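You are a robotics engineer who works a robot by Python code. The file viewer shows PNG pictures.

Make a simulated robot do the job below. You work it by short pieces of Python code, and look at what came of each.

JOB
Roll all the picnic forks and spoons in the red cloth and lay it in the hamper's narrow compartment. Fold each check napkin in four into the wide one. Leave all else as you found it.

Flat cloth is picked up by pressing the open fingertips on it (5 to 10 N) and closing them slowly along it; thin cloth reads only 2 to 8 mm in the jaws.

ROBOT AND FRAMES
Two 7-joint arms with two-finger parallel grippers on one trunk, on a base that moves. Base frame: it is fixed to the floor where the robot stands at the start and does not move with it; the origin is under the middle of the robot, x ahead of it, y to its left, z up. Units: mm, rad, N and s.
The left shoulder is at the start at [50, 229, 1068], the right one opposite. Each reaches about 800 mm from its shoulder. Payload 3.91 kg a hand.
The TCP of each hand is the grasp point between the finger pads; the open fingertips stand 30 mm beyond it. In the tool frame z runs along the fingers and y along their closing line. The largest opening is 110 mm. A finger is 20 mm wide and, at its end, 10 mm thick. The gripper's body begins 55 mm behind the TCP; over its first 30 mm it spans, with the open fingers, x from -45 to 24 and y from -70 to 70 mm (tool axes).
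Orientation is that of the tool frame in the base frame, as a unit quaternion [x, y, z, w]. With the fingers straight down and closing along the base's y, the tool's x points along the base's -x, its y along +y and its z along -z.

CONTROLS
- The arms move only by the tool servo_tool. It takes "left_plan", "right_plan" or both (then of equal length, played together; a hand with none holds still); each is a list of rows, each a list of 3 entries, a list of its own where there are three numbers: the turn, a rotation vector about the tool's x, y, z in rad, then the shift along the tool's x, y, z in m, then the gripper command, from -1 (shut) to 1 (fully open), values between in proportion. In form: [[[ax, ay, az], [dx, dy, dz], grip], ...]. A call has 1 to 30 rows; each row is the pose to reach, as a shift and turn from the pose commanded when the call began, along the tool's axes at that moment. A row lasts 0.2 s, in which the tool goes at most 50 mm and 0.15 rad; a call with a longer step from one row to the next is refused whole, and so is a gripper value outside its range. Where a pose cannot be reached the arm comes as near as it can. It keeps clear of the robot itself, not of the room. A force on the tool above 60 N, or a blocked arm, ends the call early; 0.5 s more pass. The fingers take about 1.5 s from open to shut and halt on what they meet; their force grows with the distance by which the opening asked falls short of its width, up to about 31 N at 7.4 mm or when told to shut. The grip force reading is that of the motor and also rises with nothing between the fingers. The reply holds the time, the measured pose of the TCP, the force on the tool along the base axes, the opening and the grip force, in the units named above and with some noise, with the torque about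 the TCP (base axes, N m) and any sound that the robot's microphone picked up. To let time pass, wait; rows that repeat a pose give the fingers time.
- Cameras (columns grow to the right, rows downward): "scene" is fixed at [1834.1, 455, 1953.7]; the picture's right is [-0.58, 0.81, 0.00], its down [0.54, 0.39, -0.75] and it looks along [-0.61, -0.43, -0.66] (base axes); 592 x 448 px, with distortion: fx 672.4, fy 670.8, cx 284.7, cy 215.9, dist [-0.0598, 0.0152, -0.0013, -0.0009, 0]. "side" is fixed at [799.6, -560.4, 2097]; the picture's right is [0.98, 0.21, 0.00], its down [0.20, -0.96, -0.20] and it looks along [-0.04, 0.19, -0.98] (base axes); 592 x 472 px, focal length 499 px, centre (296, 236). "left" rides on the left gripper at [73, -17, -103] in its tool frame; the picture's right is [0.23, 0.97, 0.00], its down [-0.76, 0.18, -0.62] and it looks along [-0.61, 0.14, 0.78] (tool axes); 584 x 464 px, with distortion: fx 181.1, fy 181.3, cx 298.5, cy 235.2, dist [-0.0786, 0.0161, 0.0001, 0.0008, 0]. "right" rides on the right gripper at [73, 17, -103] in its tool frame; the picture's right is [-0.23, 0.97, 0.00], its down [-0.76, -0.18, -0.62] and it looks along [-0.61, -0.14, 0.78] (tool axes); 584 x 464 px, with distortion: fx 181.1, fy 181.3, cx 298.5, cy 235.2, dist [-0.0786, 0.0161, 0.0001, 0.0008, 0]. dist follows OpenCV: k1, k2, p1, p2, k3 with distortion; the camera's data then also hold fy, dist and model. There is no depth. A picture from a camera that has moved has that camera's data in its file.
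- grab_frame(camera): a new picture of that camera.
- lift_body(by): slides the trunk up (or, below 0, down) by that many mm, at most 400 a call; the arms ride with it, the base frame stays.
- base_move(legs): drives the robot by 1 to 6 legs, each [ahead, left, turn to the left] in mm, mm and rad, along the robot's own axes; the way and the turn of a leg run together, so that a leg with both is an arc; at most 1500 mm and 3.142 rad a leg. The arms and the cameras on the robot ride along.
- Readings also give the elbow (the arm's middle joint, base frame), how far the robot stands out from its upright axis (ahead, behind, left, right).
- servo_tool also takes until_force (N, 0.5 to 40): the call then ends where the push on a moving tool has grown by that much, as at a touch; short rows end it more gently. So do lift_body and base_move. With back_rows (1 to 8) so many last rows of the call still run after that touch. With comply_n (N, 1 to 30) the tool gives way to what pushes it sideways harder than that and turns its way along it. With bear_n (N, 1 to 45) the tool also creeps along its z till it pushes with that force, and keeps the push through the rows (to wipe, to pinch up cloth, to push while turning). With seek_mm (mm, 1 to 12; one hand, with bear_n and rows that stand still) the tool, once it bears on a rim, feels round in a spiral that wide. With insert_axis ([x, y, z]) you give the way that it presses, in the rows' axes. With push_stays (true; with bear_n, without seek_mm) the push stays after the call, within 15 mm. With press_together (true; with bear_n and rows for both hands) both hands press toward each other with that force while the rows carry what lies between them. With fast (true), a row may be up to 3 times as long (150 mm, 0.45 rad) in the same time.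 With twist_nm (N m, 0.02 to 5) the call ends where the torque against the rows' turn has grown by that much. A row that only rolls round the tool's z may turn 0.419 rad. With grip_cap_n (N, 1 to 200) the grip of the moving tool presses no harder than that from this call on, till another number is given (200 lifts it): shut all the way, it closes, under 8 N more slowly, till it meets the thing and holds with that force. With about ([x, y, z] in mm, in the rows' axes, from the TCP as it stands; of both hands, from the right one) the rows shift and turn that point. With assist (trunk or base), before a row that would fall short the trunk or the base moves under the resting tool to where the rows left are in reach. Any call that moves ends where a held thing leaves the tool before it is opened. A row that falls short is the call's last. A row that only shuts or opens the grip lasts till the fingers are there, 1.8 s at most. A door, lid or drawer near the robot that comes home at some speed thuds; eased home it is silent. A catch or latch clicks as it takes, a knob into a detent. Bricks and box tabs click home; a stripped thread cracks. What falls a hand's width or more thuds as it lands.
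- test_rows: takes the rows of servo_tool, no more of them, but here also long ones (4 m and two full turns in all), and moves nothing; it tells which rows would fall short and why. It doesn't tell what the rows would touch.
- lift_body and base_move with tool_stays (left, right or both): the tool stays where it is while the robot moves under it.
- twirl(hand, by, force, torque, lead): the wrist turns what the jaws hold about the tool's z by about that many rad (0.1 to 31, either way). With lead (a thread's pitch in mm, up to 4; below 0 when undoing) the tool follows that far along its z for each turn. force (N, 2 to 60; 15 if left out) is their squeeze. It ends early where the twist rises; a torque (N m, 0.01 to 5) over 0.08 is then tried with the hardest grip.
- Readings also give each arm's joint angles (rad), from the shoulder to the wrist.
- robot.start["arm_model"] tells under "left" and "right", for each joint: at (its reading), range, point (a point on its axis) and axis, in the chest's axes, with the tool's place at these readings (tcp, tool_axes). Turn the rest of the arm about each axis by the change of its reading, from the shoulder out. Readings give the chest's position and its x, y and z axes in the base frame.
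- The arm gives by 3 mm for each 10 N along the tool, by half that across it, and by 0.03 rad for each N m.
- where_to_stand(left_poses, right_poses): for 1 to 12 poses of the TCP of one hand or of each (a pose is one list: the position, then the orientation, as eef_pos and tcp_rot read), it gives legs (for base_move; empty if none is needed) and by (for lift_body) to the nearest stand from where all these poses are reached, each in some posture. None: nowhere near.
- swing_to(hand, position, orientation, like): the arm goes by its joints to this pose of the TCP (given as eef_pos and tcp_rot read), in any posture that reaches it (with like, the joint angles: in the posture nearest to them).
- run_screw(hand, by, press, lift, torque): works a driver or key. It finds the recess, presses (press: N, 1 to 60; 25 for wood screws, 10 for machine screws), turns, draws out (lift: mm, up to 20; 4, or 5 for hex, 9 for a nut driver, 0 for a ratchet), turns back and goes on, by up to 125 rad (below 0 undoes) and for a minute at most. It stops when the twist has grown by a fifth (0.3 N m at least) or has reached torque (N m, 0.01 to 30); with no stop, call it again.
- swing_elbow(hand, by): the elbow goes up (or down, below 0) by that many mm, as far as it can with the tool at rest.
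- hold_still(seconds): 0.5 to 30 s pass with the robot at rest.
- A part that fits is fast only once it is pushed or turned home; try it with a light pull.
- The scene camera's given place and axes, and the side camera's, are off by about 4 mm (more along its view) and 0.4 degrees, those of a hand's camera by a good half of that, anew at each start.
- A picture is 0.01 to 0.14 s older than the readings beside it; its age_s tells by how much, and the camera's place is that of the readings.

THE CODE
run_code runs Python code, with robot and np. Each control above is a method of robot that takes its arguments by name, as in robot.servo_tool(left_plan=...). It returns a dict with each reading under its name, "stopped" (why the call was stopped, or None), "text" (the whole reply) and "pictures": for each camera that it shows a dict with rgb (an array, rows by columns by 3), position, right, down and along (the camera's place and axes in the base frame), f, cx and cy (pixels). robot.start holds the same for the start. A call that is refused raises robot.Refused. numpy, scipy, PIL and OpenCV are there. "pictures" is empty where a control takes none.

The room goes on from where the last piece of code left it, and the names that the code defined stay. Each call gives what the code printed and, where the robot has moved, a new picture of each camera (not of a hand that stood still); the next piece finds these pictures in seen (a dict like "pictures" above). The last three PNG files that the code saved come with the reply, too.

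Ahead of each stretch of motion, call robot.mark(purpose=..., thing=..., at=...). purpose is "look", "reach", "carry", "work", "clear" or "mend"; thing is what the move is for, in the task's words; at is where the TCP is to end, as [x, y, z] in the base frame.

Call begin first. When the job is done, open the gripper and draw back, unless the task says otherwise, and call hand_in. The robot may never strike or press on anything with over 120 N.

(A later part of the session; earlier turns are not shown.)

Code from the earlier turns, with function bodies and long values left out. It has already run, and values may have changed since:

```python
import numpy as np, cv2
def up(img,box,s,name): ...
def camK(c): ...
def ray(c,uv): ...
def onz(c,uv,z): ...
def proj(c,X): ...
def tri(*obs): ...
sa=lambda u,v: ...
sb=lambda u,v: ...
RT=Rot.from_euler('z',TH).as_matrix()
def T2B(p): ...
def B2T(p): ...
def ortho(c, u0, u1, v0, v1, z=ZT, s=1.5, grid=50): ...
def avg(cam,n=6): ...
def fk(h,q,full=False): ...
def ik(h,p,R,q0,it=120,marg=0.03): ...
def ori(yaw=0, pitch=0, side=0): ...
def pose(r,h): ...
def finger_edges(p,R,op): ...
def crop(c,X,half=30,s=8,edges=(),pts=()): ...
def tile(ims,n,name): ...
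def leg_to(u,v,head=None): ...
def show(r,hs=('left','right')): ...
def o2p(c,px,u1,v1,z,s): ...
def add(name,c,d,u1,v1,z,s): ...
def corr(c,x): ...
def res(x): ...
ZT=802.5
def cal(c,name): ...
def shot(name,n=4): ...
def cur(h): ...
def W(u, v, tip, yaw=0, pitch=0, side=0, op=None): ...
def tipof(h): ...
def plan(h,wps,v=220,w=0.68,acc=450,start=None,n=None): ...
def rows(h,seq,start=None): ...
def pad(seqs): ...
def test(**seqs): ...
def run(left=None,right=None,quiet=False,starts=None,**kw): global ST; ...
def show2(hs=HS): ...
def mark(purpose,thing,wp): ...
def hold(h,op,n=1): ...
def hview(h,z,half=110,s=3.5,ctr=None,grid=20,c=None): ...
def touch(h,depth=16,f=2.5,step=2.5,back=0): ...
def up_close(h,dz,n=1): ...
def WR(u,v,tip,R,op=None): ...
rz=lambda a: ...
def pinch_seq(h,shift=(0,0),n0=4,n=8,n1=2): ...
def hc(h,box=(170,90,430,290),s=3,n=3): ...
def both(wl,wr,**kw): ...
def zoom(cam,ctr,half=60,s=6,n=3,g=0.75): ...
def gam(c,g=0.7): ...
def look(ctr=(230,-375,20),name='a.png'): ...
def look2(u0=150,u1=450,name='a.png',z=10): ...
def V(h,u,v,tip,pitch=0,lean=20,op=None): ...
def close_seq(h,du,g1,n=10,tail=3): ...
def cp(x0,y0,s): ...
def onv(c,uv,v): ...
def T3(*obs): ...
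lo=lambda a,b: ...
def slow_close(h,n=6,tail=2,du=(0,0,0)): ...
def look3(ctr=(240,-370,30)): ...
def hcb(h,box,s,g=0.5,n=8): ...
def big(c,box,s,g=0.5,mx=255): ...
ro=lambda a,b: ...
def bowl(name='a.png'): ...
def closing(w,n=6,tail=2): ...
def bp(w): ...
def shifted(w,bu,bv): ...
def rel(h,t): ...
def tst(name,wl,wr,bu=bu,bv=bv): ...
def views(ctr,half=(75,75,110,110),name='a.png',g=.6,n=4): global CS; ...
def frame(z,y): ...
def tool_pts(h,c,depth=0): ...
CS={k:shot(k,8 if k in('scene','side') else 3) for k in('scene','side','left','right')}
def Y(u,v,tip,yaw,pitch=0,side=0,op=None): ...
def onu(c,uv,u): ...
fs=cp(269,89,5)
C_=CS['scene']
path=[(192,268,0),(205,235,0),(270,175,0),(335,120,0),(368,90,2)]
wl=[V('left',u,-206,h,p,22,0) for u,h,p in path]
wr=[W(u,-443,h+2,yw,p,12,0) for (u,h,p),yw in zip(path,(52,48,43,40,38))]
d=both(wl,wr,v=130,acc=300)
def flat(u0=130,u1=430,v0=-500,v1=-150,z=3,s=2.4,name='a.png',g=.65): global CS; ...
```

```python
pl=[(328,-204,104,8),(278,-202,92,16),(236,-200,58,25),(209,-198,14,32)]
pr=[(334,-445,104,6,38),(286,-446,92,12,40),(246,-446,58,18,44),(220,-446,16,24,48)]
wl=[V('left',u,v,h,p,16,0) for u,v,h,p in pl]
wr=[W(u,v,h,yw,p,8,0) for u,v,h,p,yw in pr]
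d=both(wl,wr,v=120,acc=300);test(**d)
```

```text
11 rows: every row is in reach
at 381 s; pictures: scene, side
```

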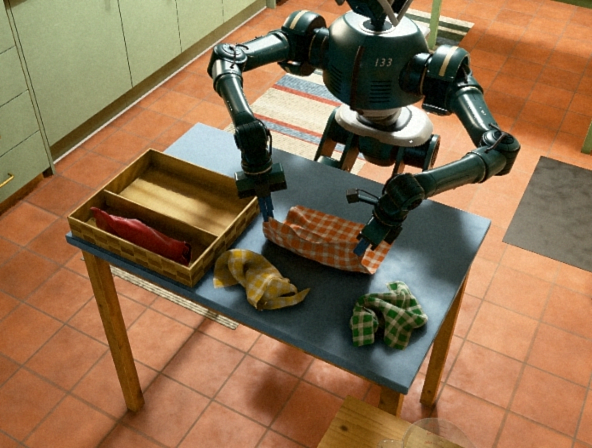

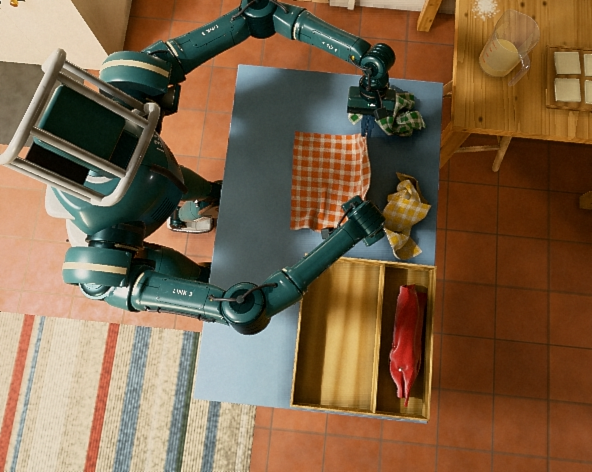

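```python
mark('work','orange check napkin: first fold',wr[-1])
run(**d)
flat(z=6)
```

```text
t 383.9 stopped: None ["left joints allow a turn about the tool's z of: [2.443, -3.491]", "right joints allow a turn about the tool's z of: [5.934, -1.222]"]
  left tip [ 209.3 -198.    14.4] z [ 0.51 -0.27 -0.82] y [-0.85 -0.   -0.53] F [ 0.2 -0.1  0.8] op 1.8 gf 19.1 q [ 1.34  1.37 -1.58  2.35 -2.13  0.91 -0.51]
  right tip [ 219.7 -445.    16.5] z [ 0.4   0.13 -0.91] y [-0.68  0.71 -0.2 ] F [ 0.4  0.2 -1. ] op 1.8 gf 19.2 q [ 2.    0.29 -2.14  2.06 -1.9   0.94 -2.06]
at 384 s; pictures: scene, right, left, side, a.png
```

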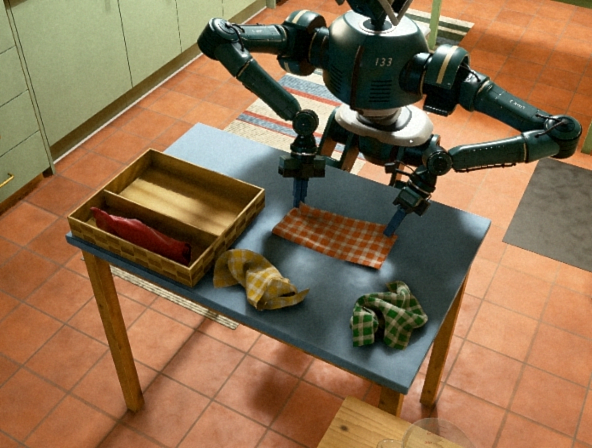

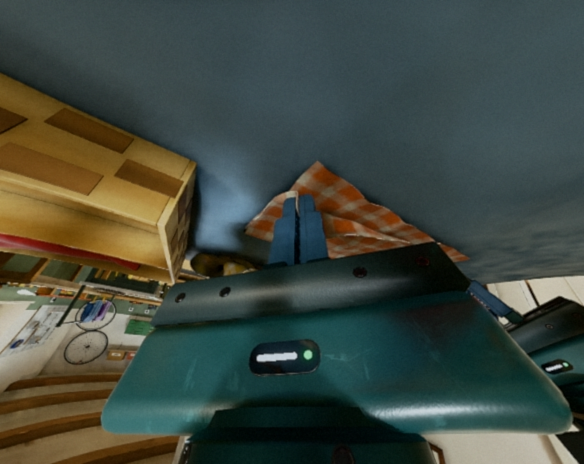

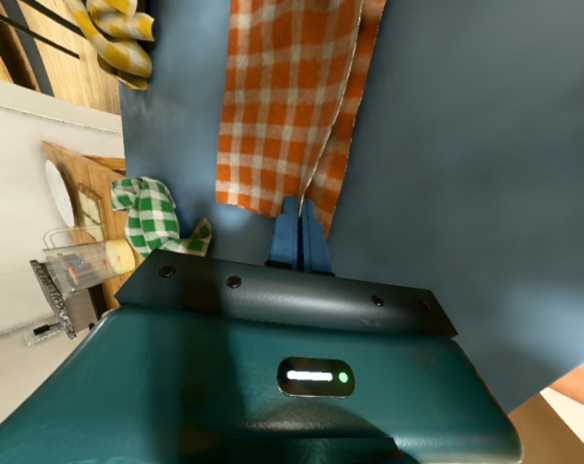

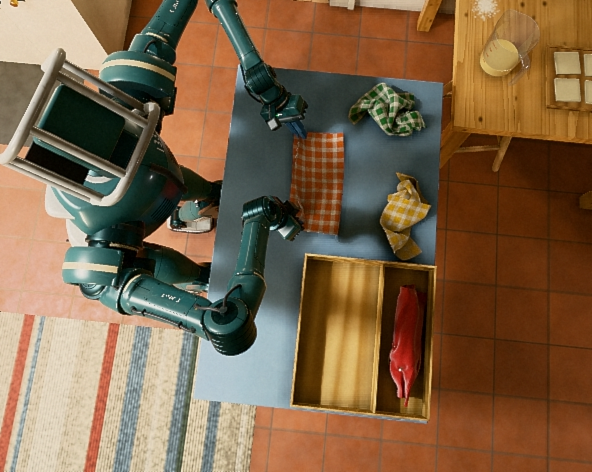

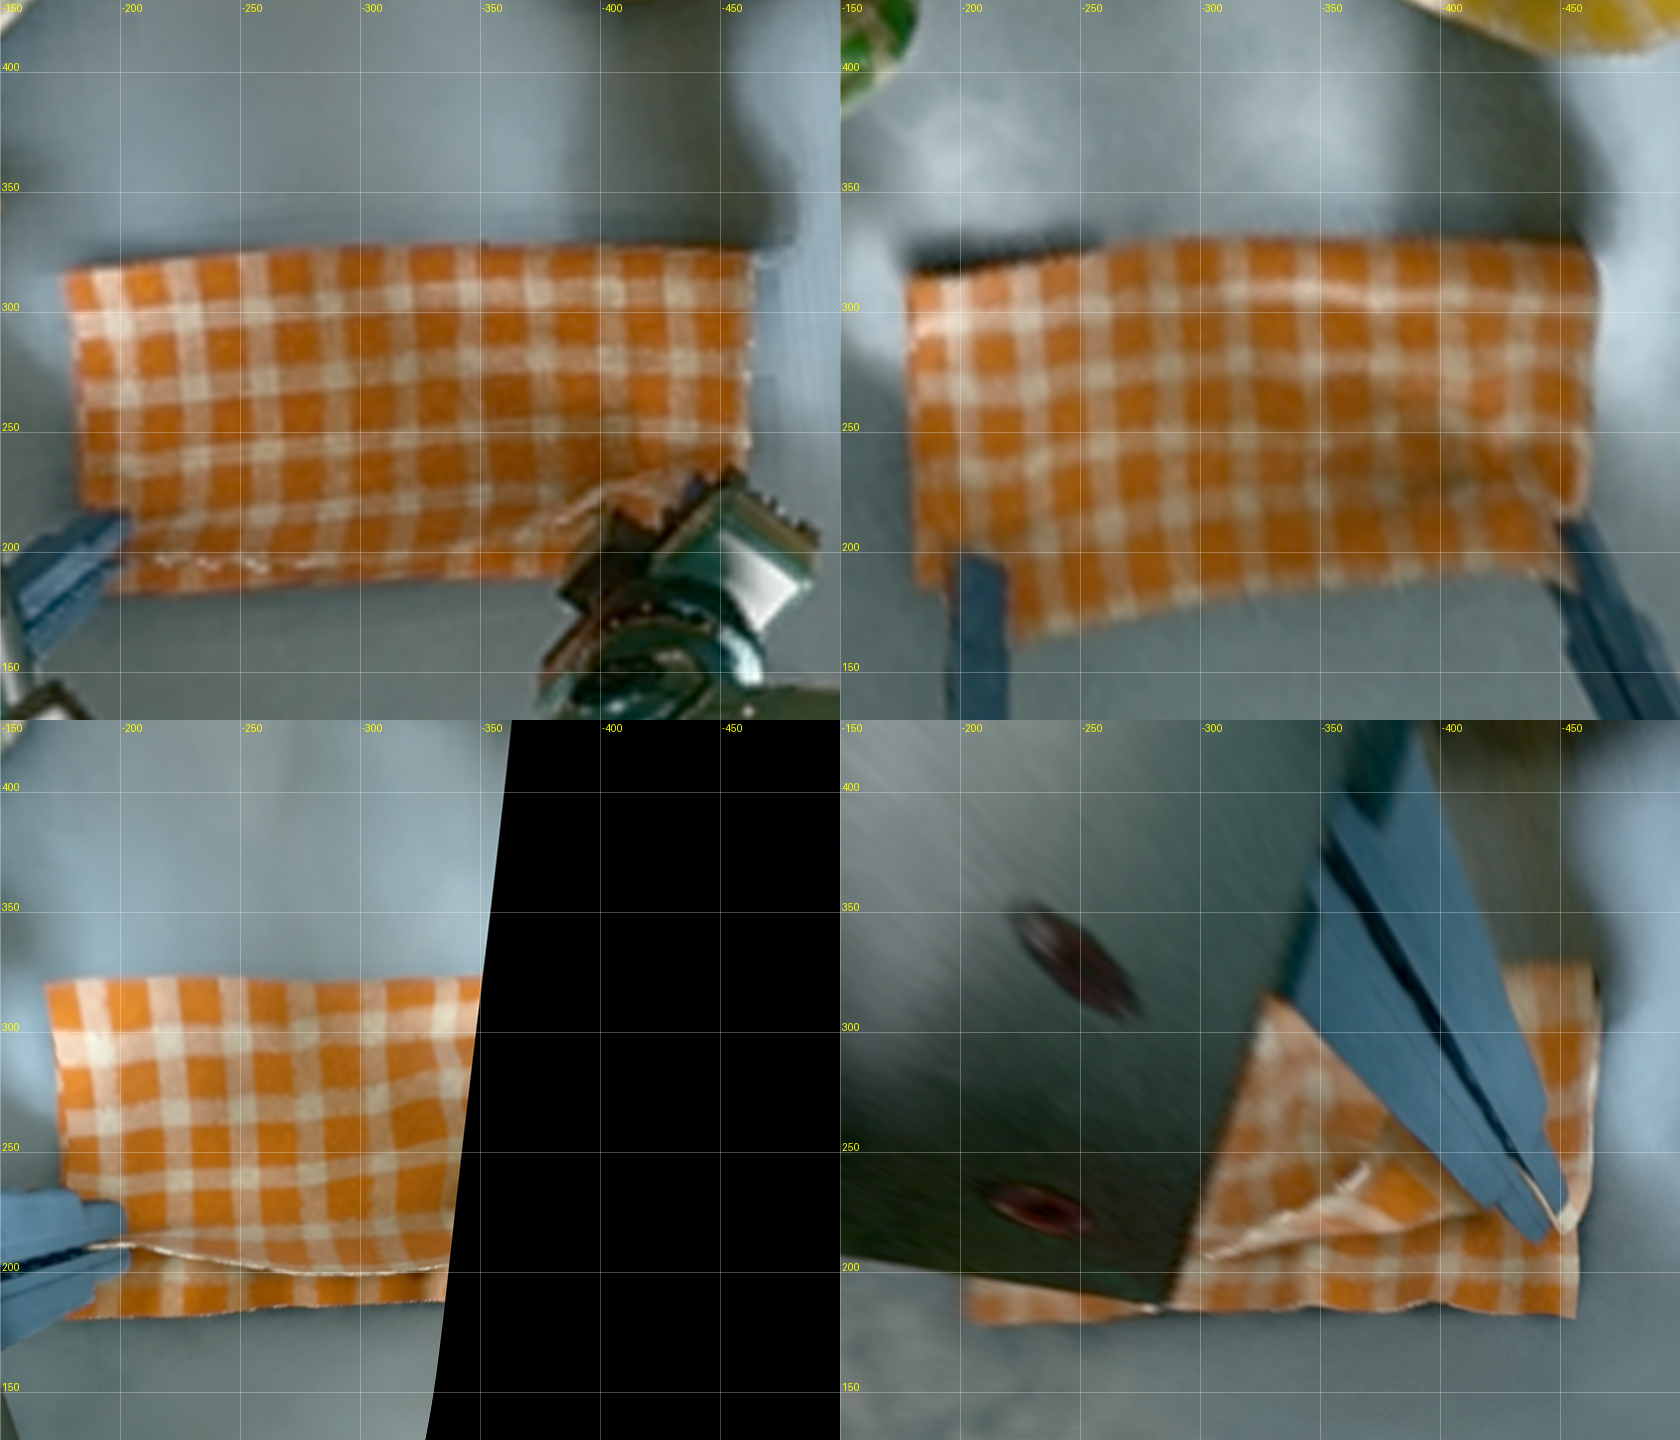

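```python
def release(h,op=16,back=32,du=-4):
    p,R=cur(h);a=[(p+[du*.5,0,0],R,op*.6),(p+[du,0,0]-4*R[:,2],R,op)]
    return a,(p+[du,0,0]-back*R[:,2],R,op)
aL,eL=release('left');aR,eR=release('right')
LN=8
def FAR(u,v,h,op,side=0,ln=LN): return W(u,v,h,180,-ln,side,op)
def NEAR(u,v,h,op,side=0,ln=LN): return W(u,v,h,0,ln,side,op)
wl=[eL,W(260,-280,85,135,8,-8,30),FAR(308,-432,55,36)]
wr=[eR,W(200,-445,70,25,16,4,30),NEAR(205,-432,55,36)]
sl=plan('left',wl,start=aL[-1]);sr=plan('right',wr,start=aR[-1],n=len(sl))
sl=aL+sl;sr=aR+sr
test(left=sl,right=sr)
for sd in(0,-15):
    fl_=[FAR(308,-432,0,36),FAR(308,-425,50,0),FAR(306,-330,110,0),FAR(302,-200,15,0,sd)]
    fr_=[NEAR(205,-432,0,36),NEAR(205,-425,50,0),NEAR(203,-330,110,0,0,12),NEAR(199,-200,15,0,sd,18)]
    a=plan('left',fl_,start=sl[-1],n=18);b=plan('right',fr_,start=sr[-1],n=18)
    test(left=sl[::2]+a,right=sr[::2]+b)
```

```text
18 rows: every row is in reach
27 rows: right hand would fall short: row 25, 26, 27 (row 25: joint 2 at its end (1 is at the shoulder); short by 8.0 mm and 0.0 rad; no clear posture reaches the last pose from here; it does with the base 71.0 mm ahead and 71.0 to the left; it does with the tool turned by [0.314, 0.401, 0.122] rad about the base axes; with assist the robot looks for a place from which the rows are in reach)
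27 rows: right hand would fall short: row 23, 24, 25, 26, 27 (row 23: joint 2 at its end (1 is at the shoulder); short by 15.0 mm and 0.017 rad; no clear posture reaches the last pose from here; it does with the base 71.0 mm ahead and 71.0 to the left and the trunk moved by -150.0; with assist the robot looks for a place from which the rows are in reach)
at 384 s; pictures: scene, side
```

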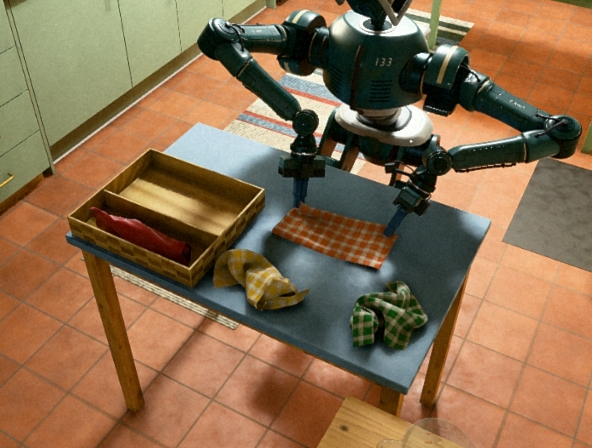

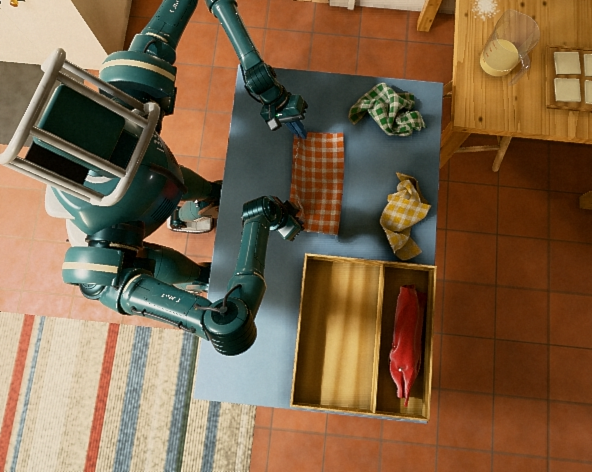

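```python
mark('clear','orange check napkin',eR)
run(left=sl[:4],right=sr[:4],grip_cap_n=200,quiet=True)
mark('reach','orange check napkin: end of the folded strip',wr[-1])
run(left=sl[4:],right=sr[4:])
flat(z=4,v0=-520,v1=-170)
```

```text
t 388.5 stopped: None ["left joints allow a turn about the tool's z of: [3.84, -2.094]", "right joints allow a turn about the tool's z of: [5.061, -1.396]"]
  left tip [ 307.6 -432.2   53.2] z [-0.15  0.01 -0.99] y [ 0.   -1.   -0.01] F [ 0.5 -0.6  0. ] op 35.9 gf 0.2 q [ 1.57  0.06 -1.53  1.01 -1.48  1.7   0.96]
  right tip [ 205.8 -431.9   54.7] z [ 0.14 -0.   -0.99] y [0. 1. 0.] F [ 0.1 -0.  -0.8] op 35.4 gf 0.0 q [ 2.02  0.22 -2.01  1.83 -1.35  1.15 -1.64]
at 388 s; pictures: scene, right, left, side, a.png
```

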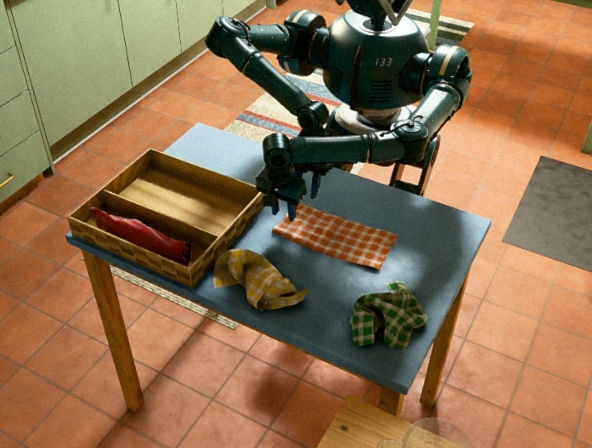

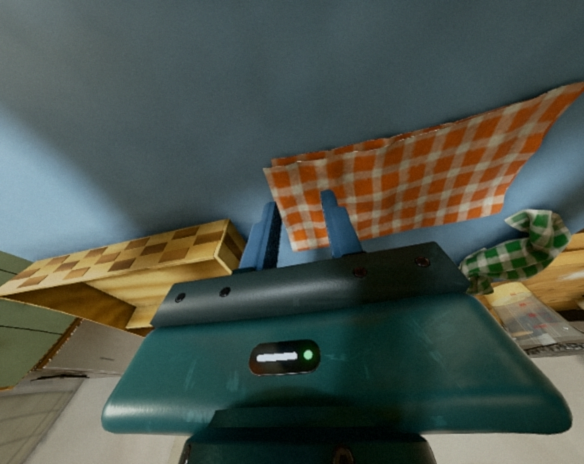

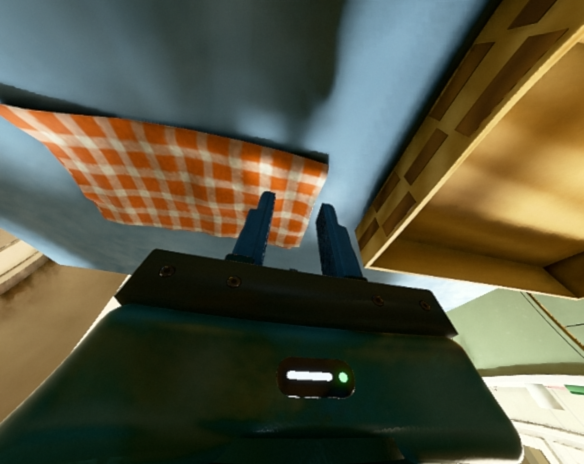

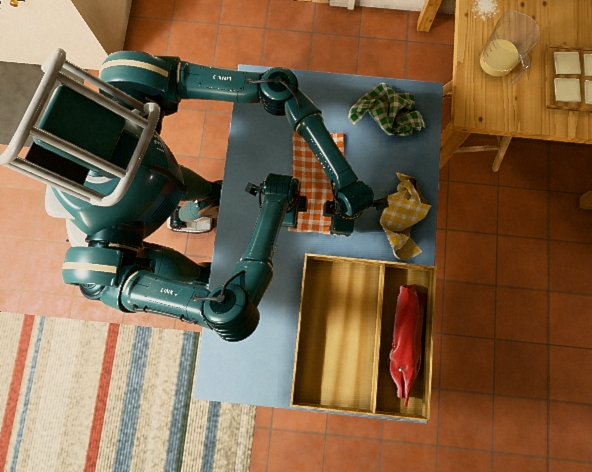

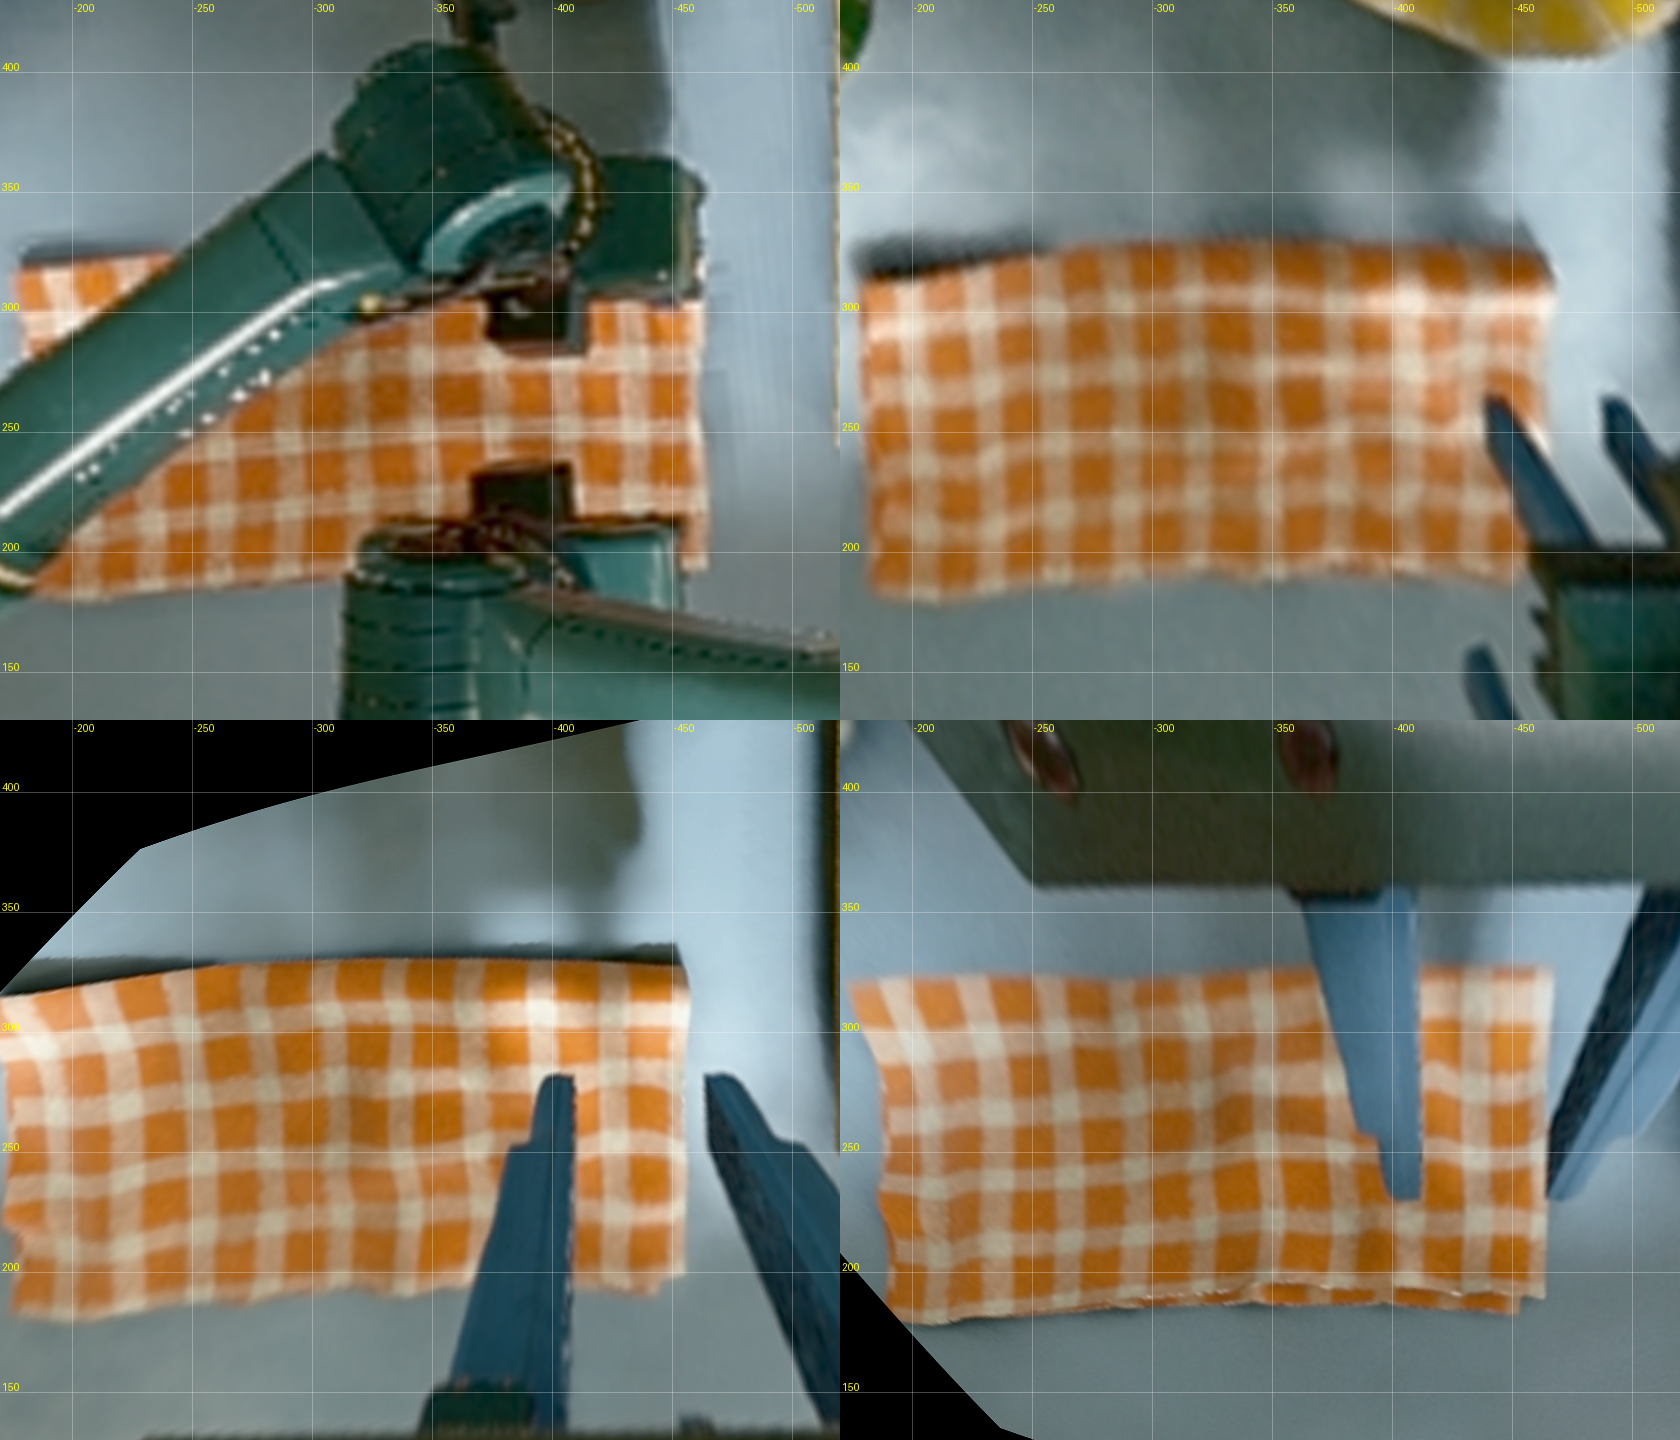

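```python
wl=[FAR(306,-425,3.5,36,0,3)];wr=[NEAR(207,-428,6.5,36,0,3)]
d=both(wl,wr,v=90);test(**d)
mark('reach','orange check napkin: end of the folded strip',wr[-1])
run(**d)
run(left=pinch_seq('left',(0,12)),right=pinch_seq('right',(0,12)),bear_n=7)
tile([hcb('left',(190,90,410,280),3.6,g=.6,n=2),hcb('right',(190,90,410,280),3.6,g=.6,n=2),zoom('scene',(255,-420,10),45,8,n=3,g=.6)],2,'a.png')
```

```text
4 rows: every row is in reach
t 389.7 stopped: None ["left joints allow a turn about the tool's z of: [4.014, -1.92]", "right joints allow a turn about the tool's z of: [5.061, -1.222]"]
  left tip [ 306.4 -425.2    3.7] z [-0.05 -0.01 -1.  ] y [ 0.   -1.    0.01] F [ 0.3 -0.7  0.2] op 35.9 gf 0.0 q [ 1.5   0.14 -1.58  1.17 -1.58  1.55  1.03]
  right tip [ 206.8 -428.4    5.8] z [ 0.05 -0.   -1.  ] y [ 0.  1. -0.] F [ 0.2 -0.2 -0.4] op 35.4 gf 0.1 q [ 1.9   0.18 -2.04  1.73 -1.35  1.13 -1.7 ]
t 392.8 stopped: None ["left joints allow a turn about the tool's z of: [4.014, -1.92]", "right joints allow a turn about the tool's z of: [5.061, -1.222]"]
  left tip [ 306.1 -415.1   -1.8] z [-0.04 -0.   -1.  ] y [-0. -1.  0.] F [ 0.4 -2.6  7.2] op 1.8 gf 31.7 q [ 1.5   0.17 -1.59  1.2  -1.59  1.54  1.03]
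  right tip [ 207.  -417.3    2.1] z [ 0.05 -0.   -1.  ] y [ 0.  1. -0.] F [-0.  -2.1  6.7] op 3.6 gf 4.6 q [ 1.88  0.14 -2.03  1.7  -1.35  1.13 -1.69]
at 393 s; pictures: scene, right, left, side, a.png
```

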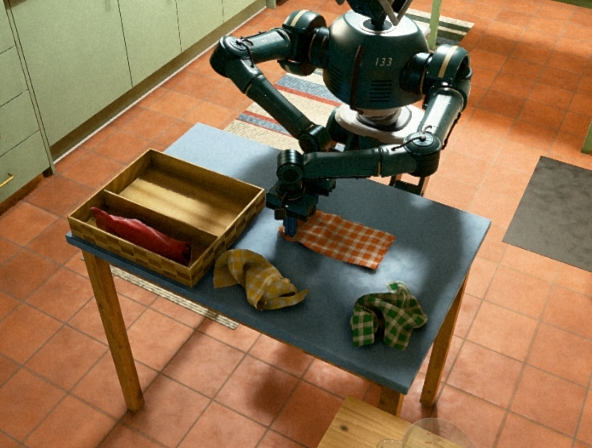

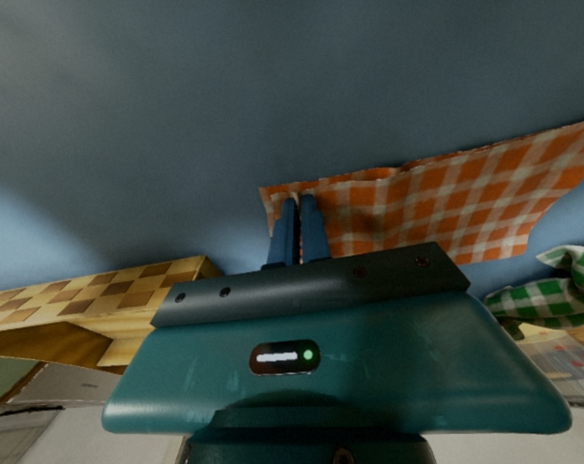

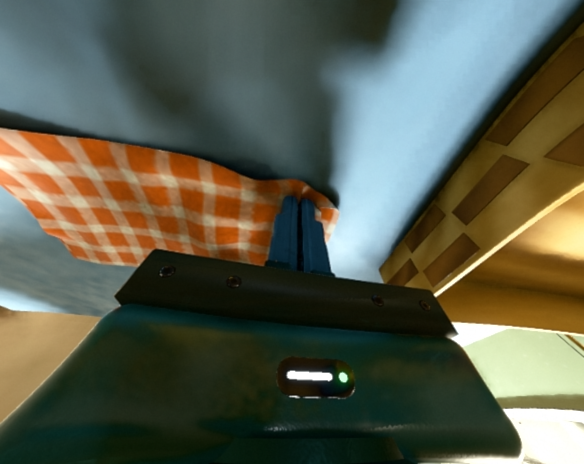

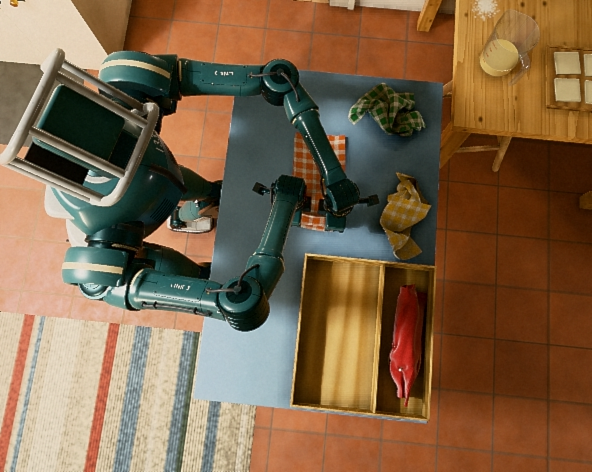

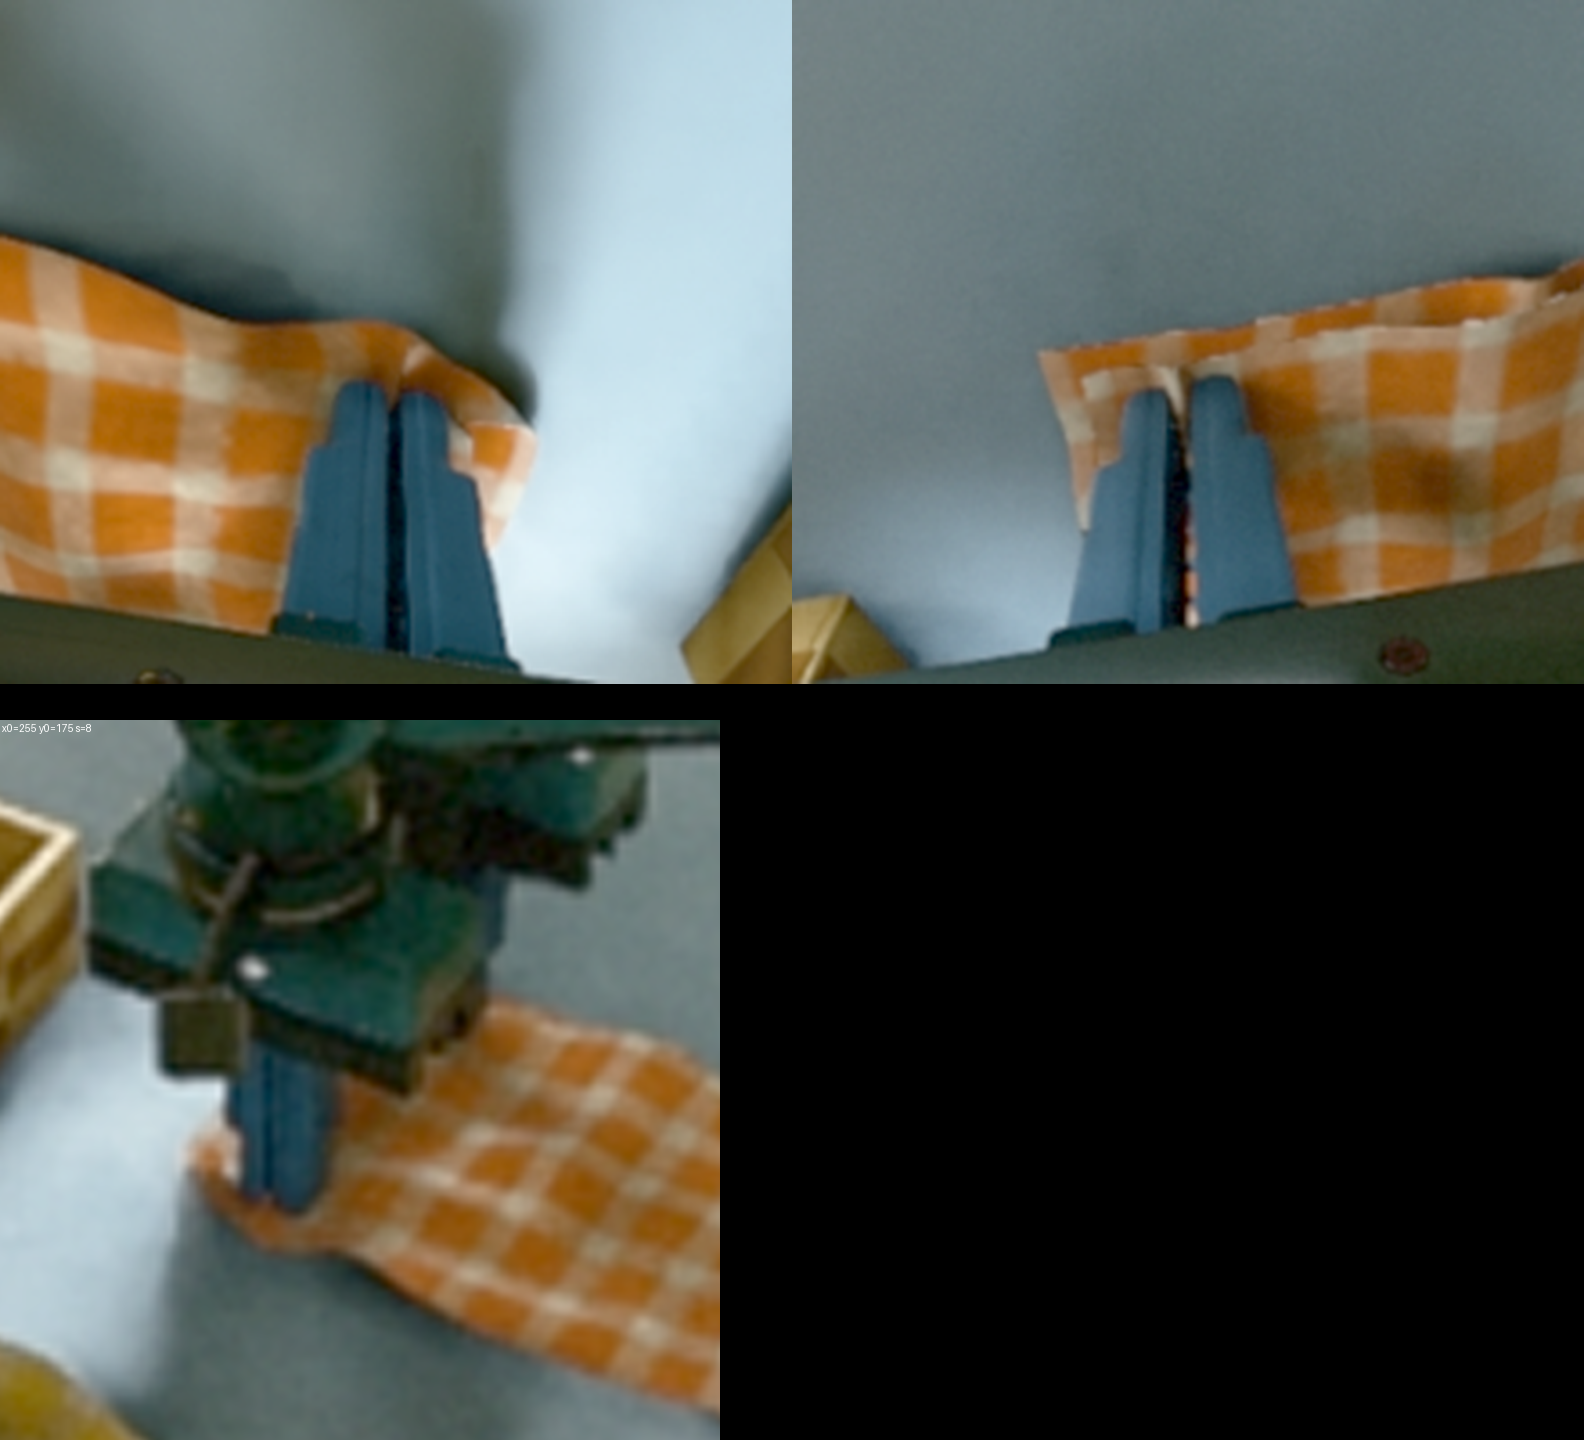

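```python
tl=tipof('left');tr=tipof('right')
wl=[FAR(tl[0],tl[1]+4,24,0,0,3)];wr=[NEAR(tr[0],tr[1]+4,27,0,0,3)]
d=both(wl,wr,v=80)
mark('work','orange check napkin: second fold',wr[-1])
run(**d)
tile([hcb('left',(190,90,410,280),3.6,g=.6,n=2),hcb('right',(190,90,410,280),3.6,g=.6,n=2),zoom('scene',(255,-400,10),45,8,n=3,g=.6),ortho(gam(shot('side',4)),150,360,-500,-160,z=ZT+4,s=2.3)],2,'a.png')
```

```text
t 394.1 stopped: None ["left joints allow a turn about the tool's z of: [4.014, -1.92]", "right joints allow a turn about the tool's z of: [5.236, -1.222]"]
  left tip [ 306.2 -409.9   20.3] z [-0.06  0.   -1.  ] y [ 0. -1. -0.] F [ 0.1 -0.5  0.1] op 1.8 gf 30.9 q [ 1.53  0.18 -1.57  1.21 -1.56  1.58  1.03]
  right tip [ 207.4 -412.5   23.8] z [ 0.05 -0.   -1.  ] y [ 0.  1. -0.] F [ 0.1 -0.  -0.9] op 1.8 gf 31.1 q [ 1.91  0.15 -2.    1.7  -1.31  1.17 -1.7 ]
at 394 s; pictures: scene, right, left, side, a.png
```

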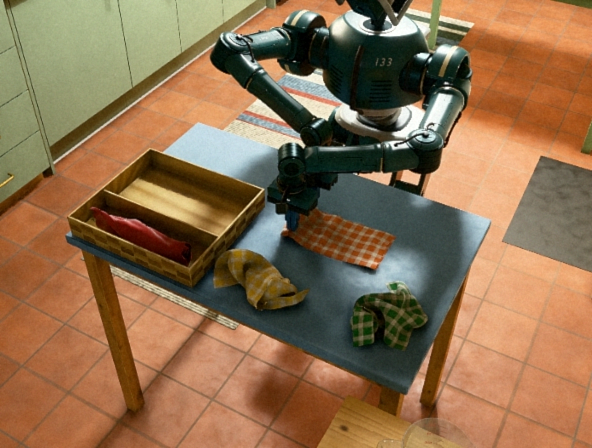

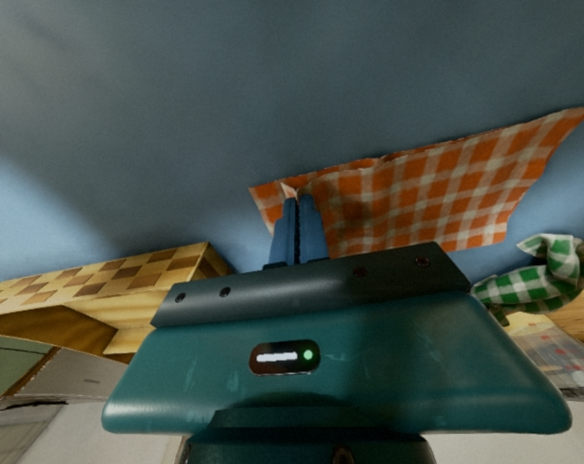

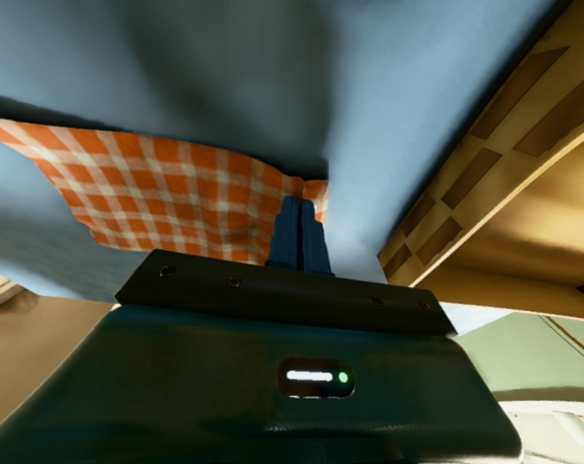

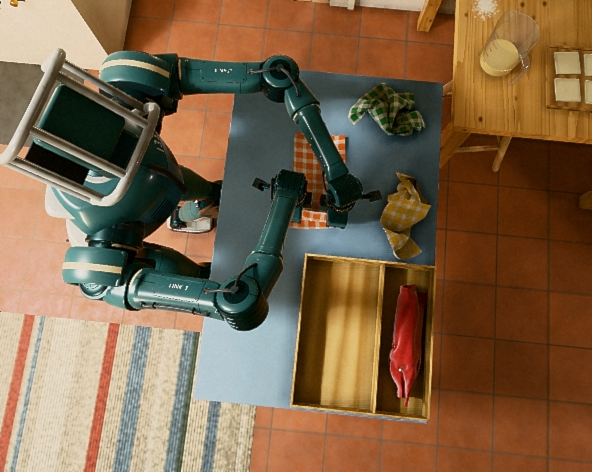

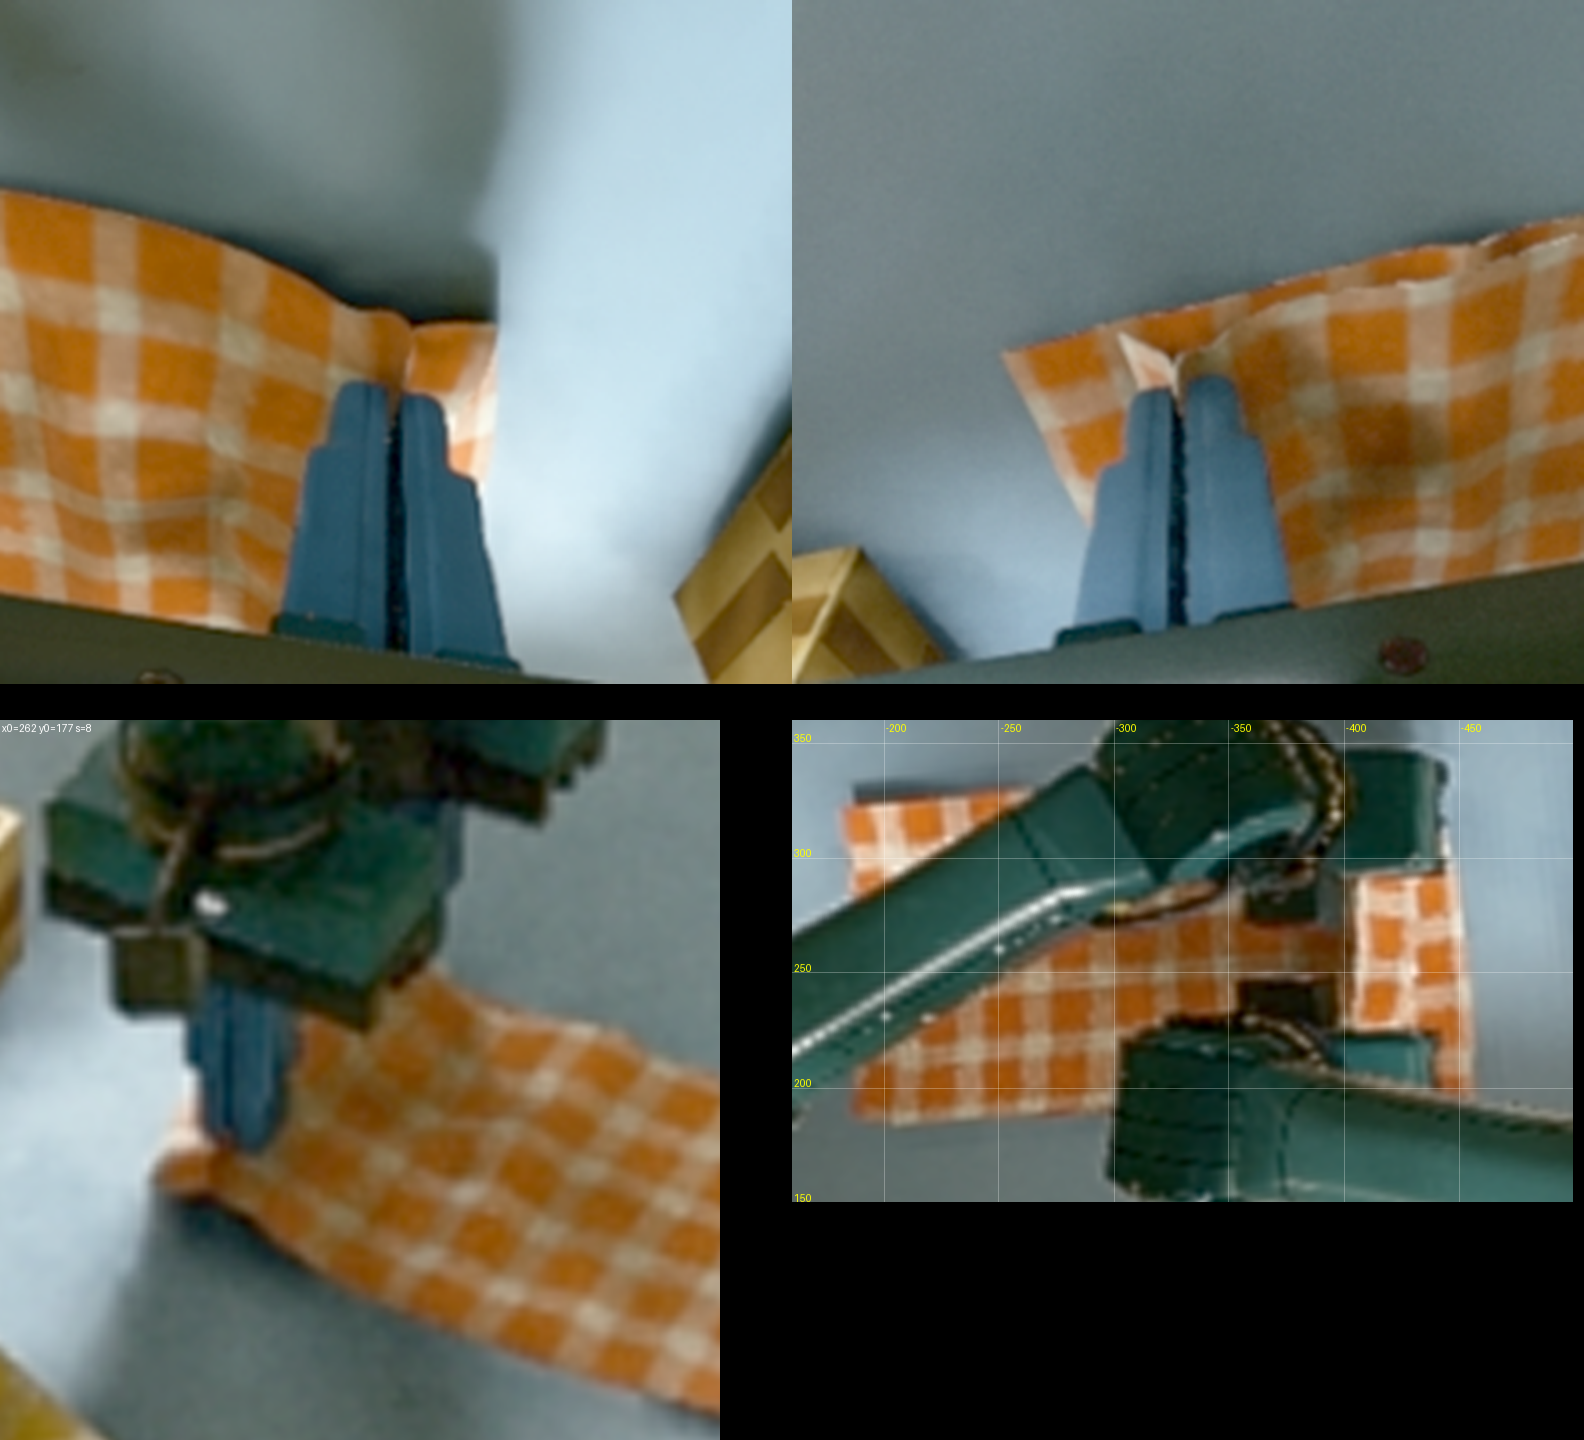

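```python
wl=[FAR(306,-407,7,0,0,3)];wr=[NEAR(206,-407,10,0,0,3)]
d=both(wl,wr,v=80)
wl2=[FAR(306,-411,11,18,1,3),FAR(306,-424,24,34,2.5,3),FAR(306,-434,24,36,2.5,3)];wr2=[NEAR(206,-411,14,18,1,3),NEAR(206,-428,27,34,2.5,3),NEAR(206,-440,27,36,2.5,3)]
d['left']+=plan('left',wl2,start=d['left'][-1],v=60,n=6);d['right']+=plan('right',wr2,start=d['right'][-1],v=60,n=6)
mark('mend','orange check napkin: take both layers',wr2[-1])
run(**d)
flat(160,350,-500,-280,z=3,s=3.8)
```

```text
t 396.2 stopped: None ["left joints allow a turn about the tool's z of: [4.014, -1.92]", "right joints allow a turn about the tool's z of: [5.236, -1.222]"]
  left tip [ 305.7 -433.1   24.3] z [-0.06  0.04 -1.  ] y [ 0.   -1.   -0.04] F [ 0.5 -0.4  0. ] op 35.6 gf 0.0 q [ 1.55  0.08 -1.58  1.12 -1.56  1.62  1.04]
  right tip [ 206.  -439.5   26.7] z [ 0.05  0.04 -1.  ] y [-0.01  1.    0.04] F [ 0.4  0.2 -0.6] op 35.9 gf 0.1 q [ 1.92  0.26 -2.    1.79 -1.34  1.14 -1.73]
at 396 s; pictures: scene, right, left, side, a.png
```

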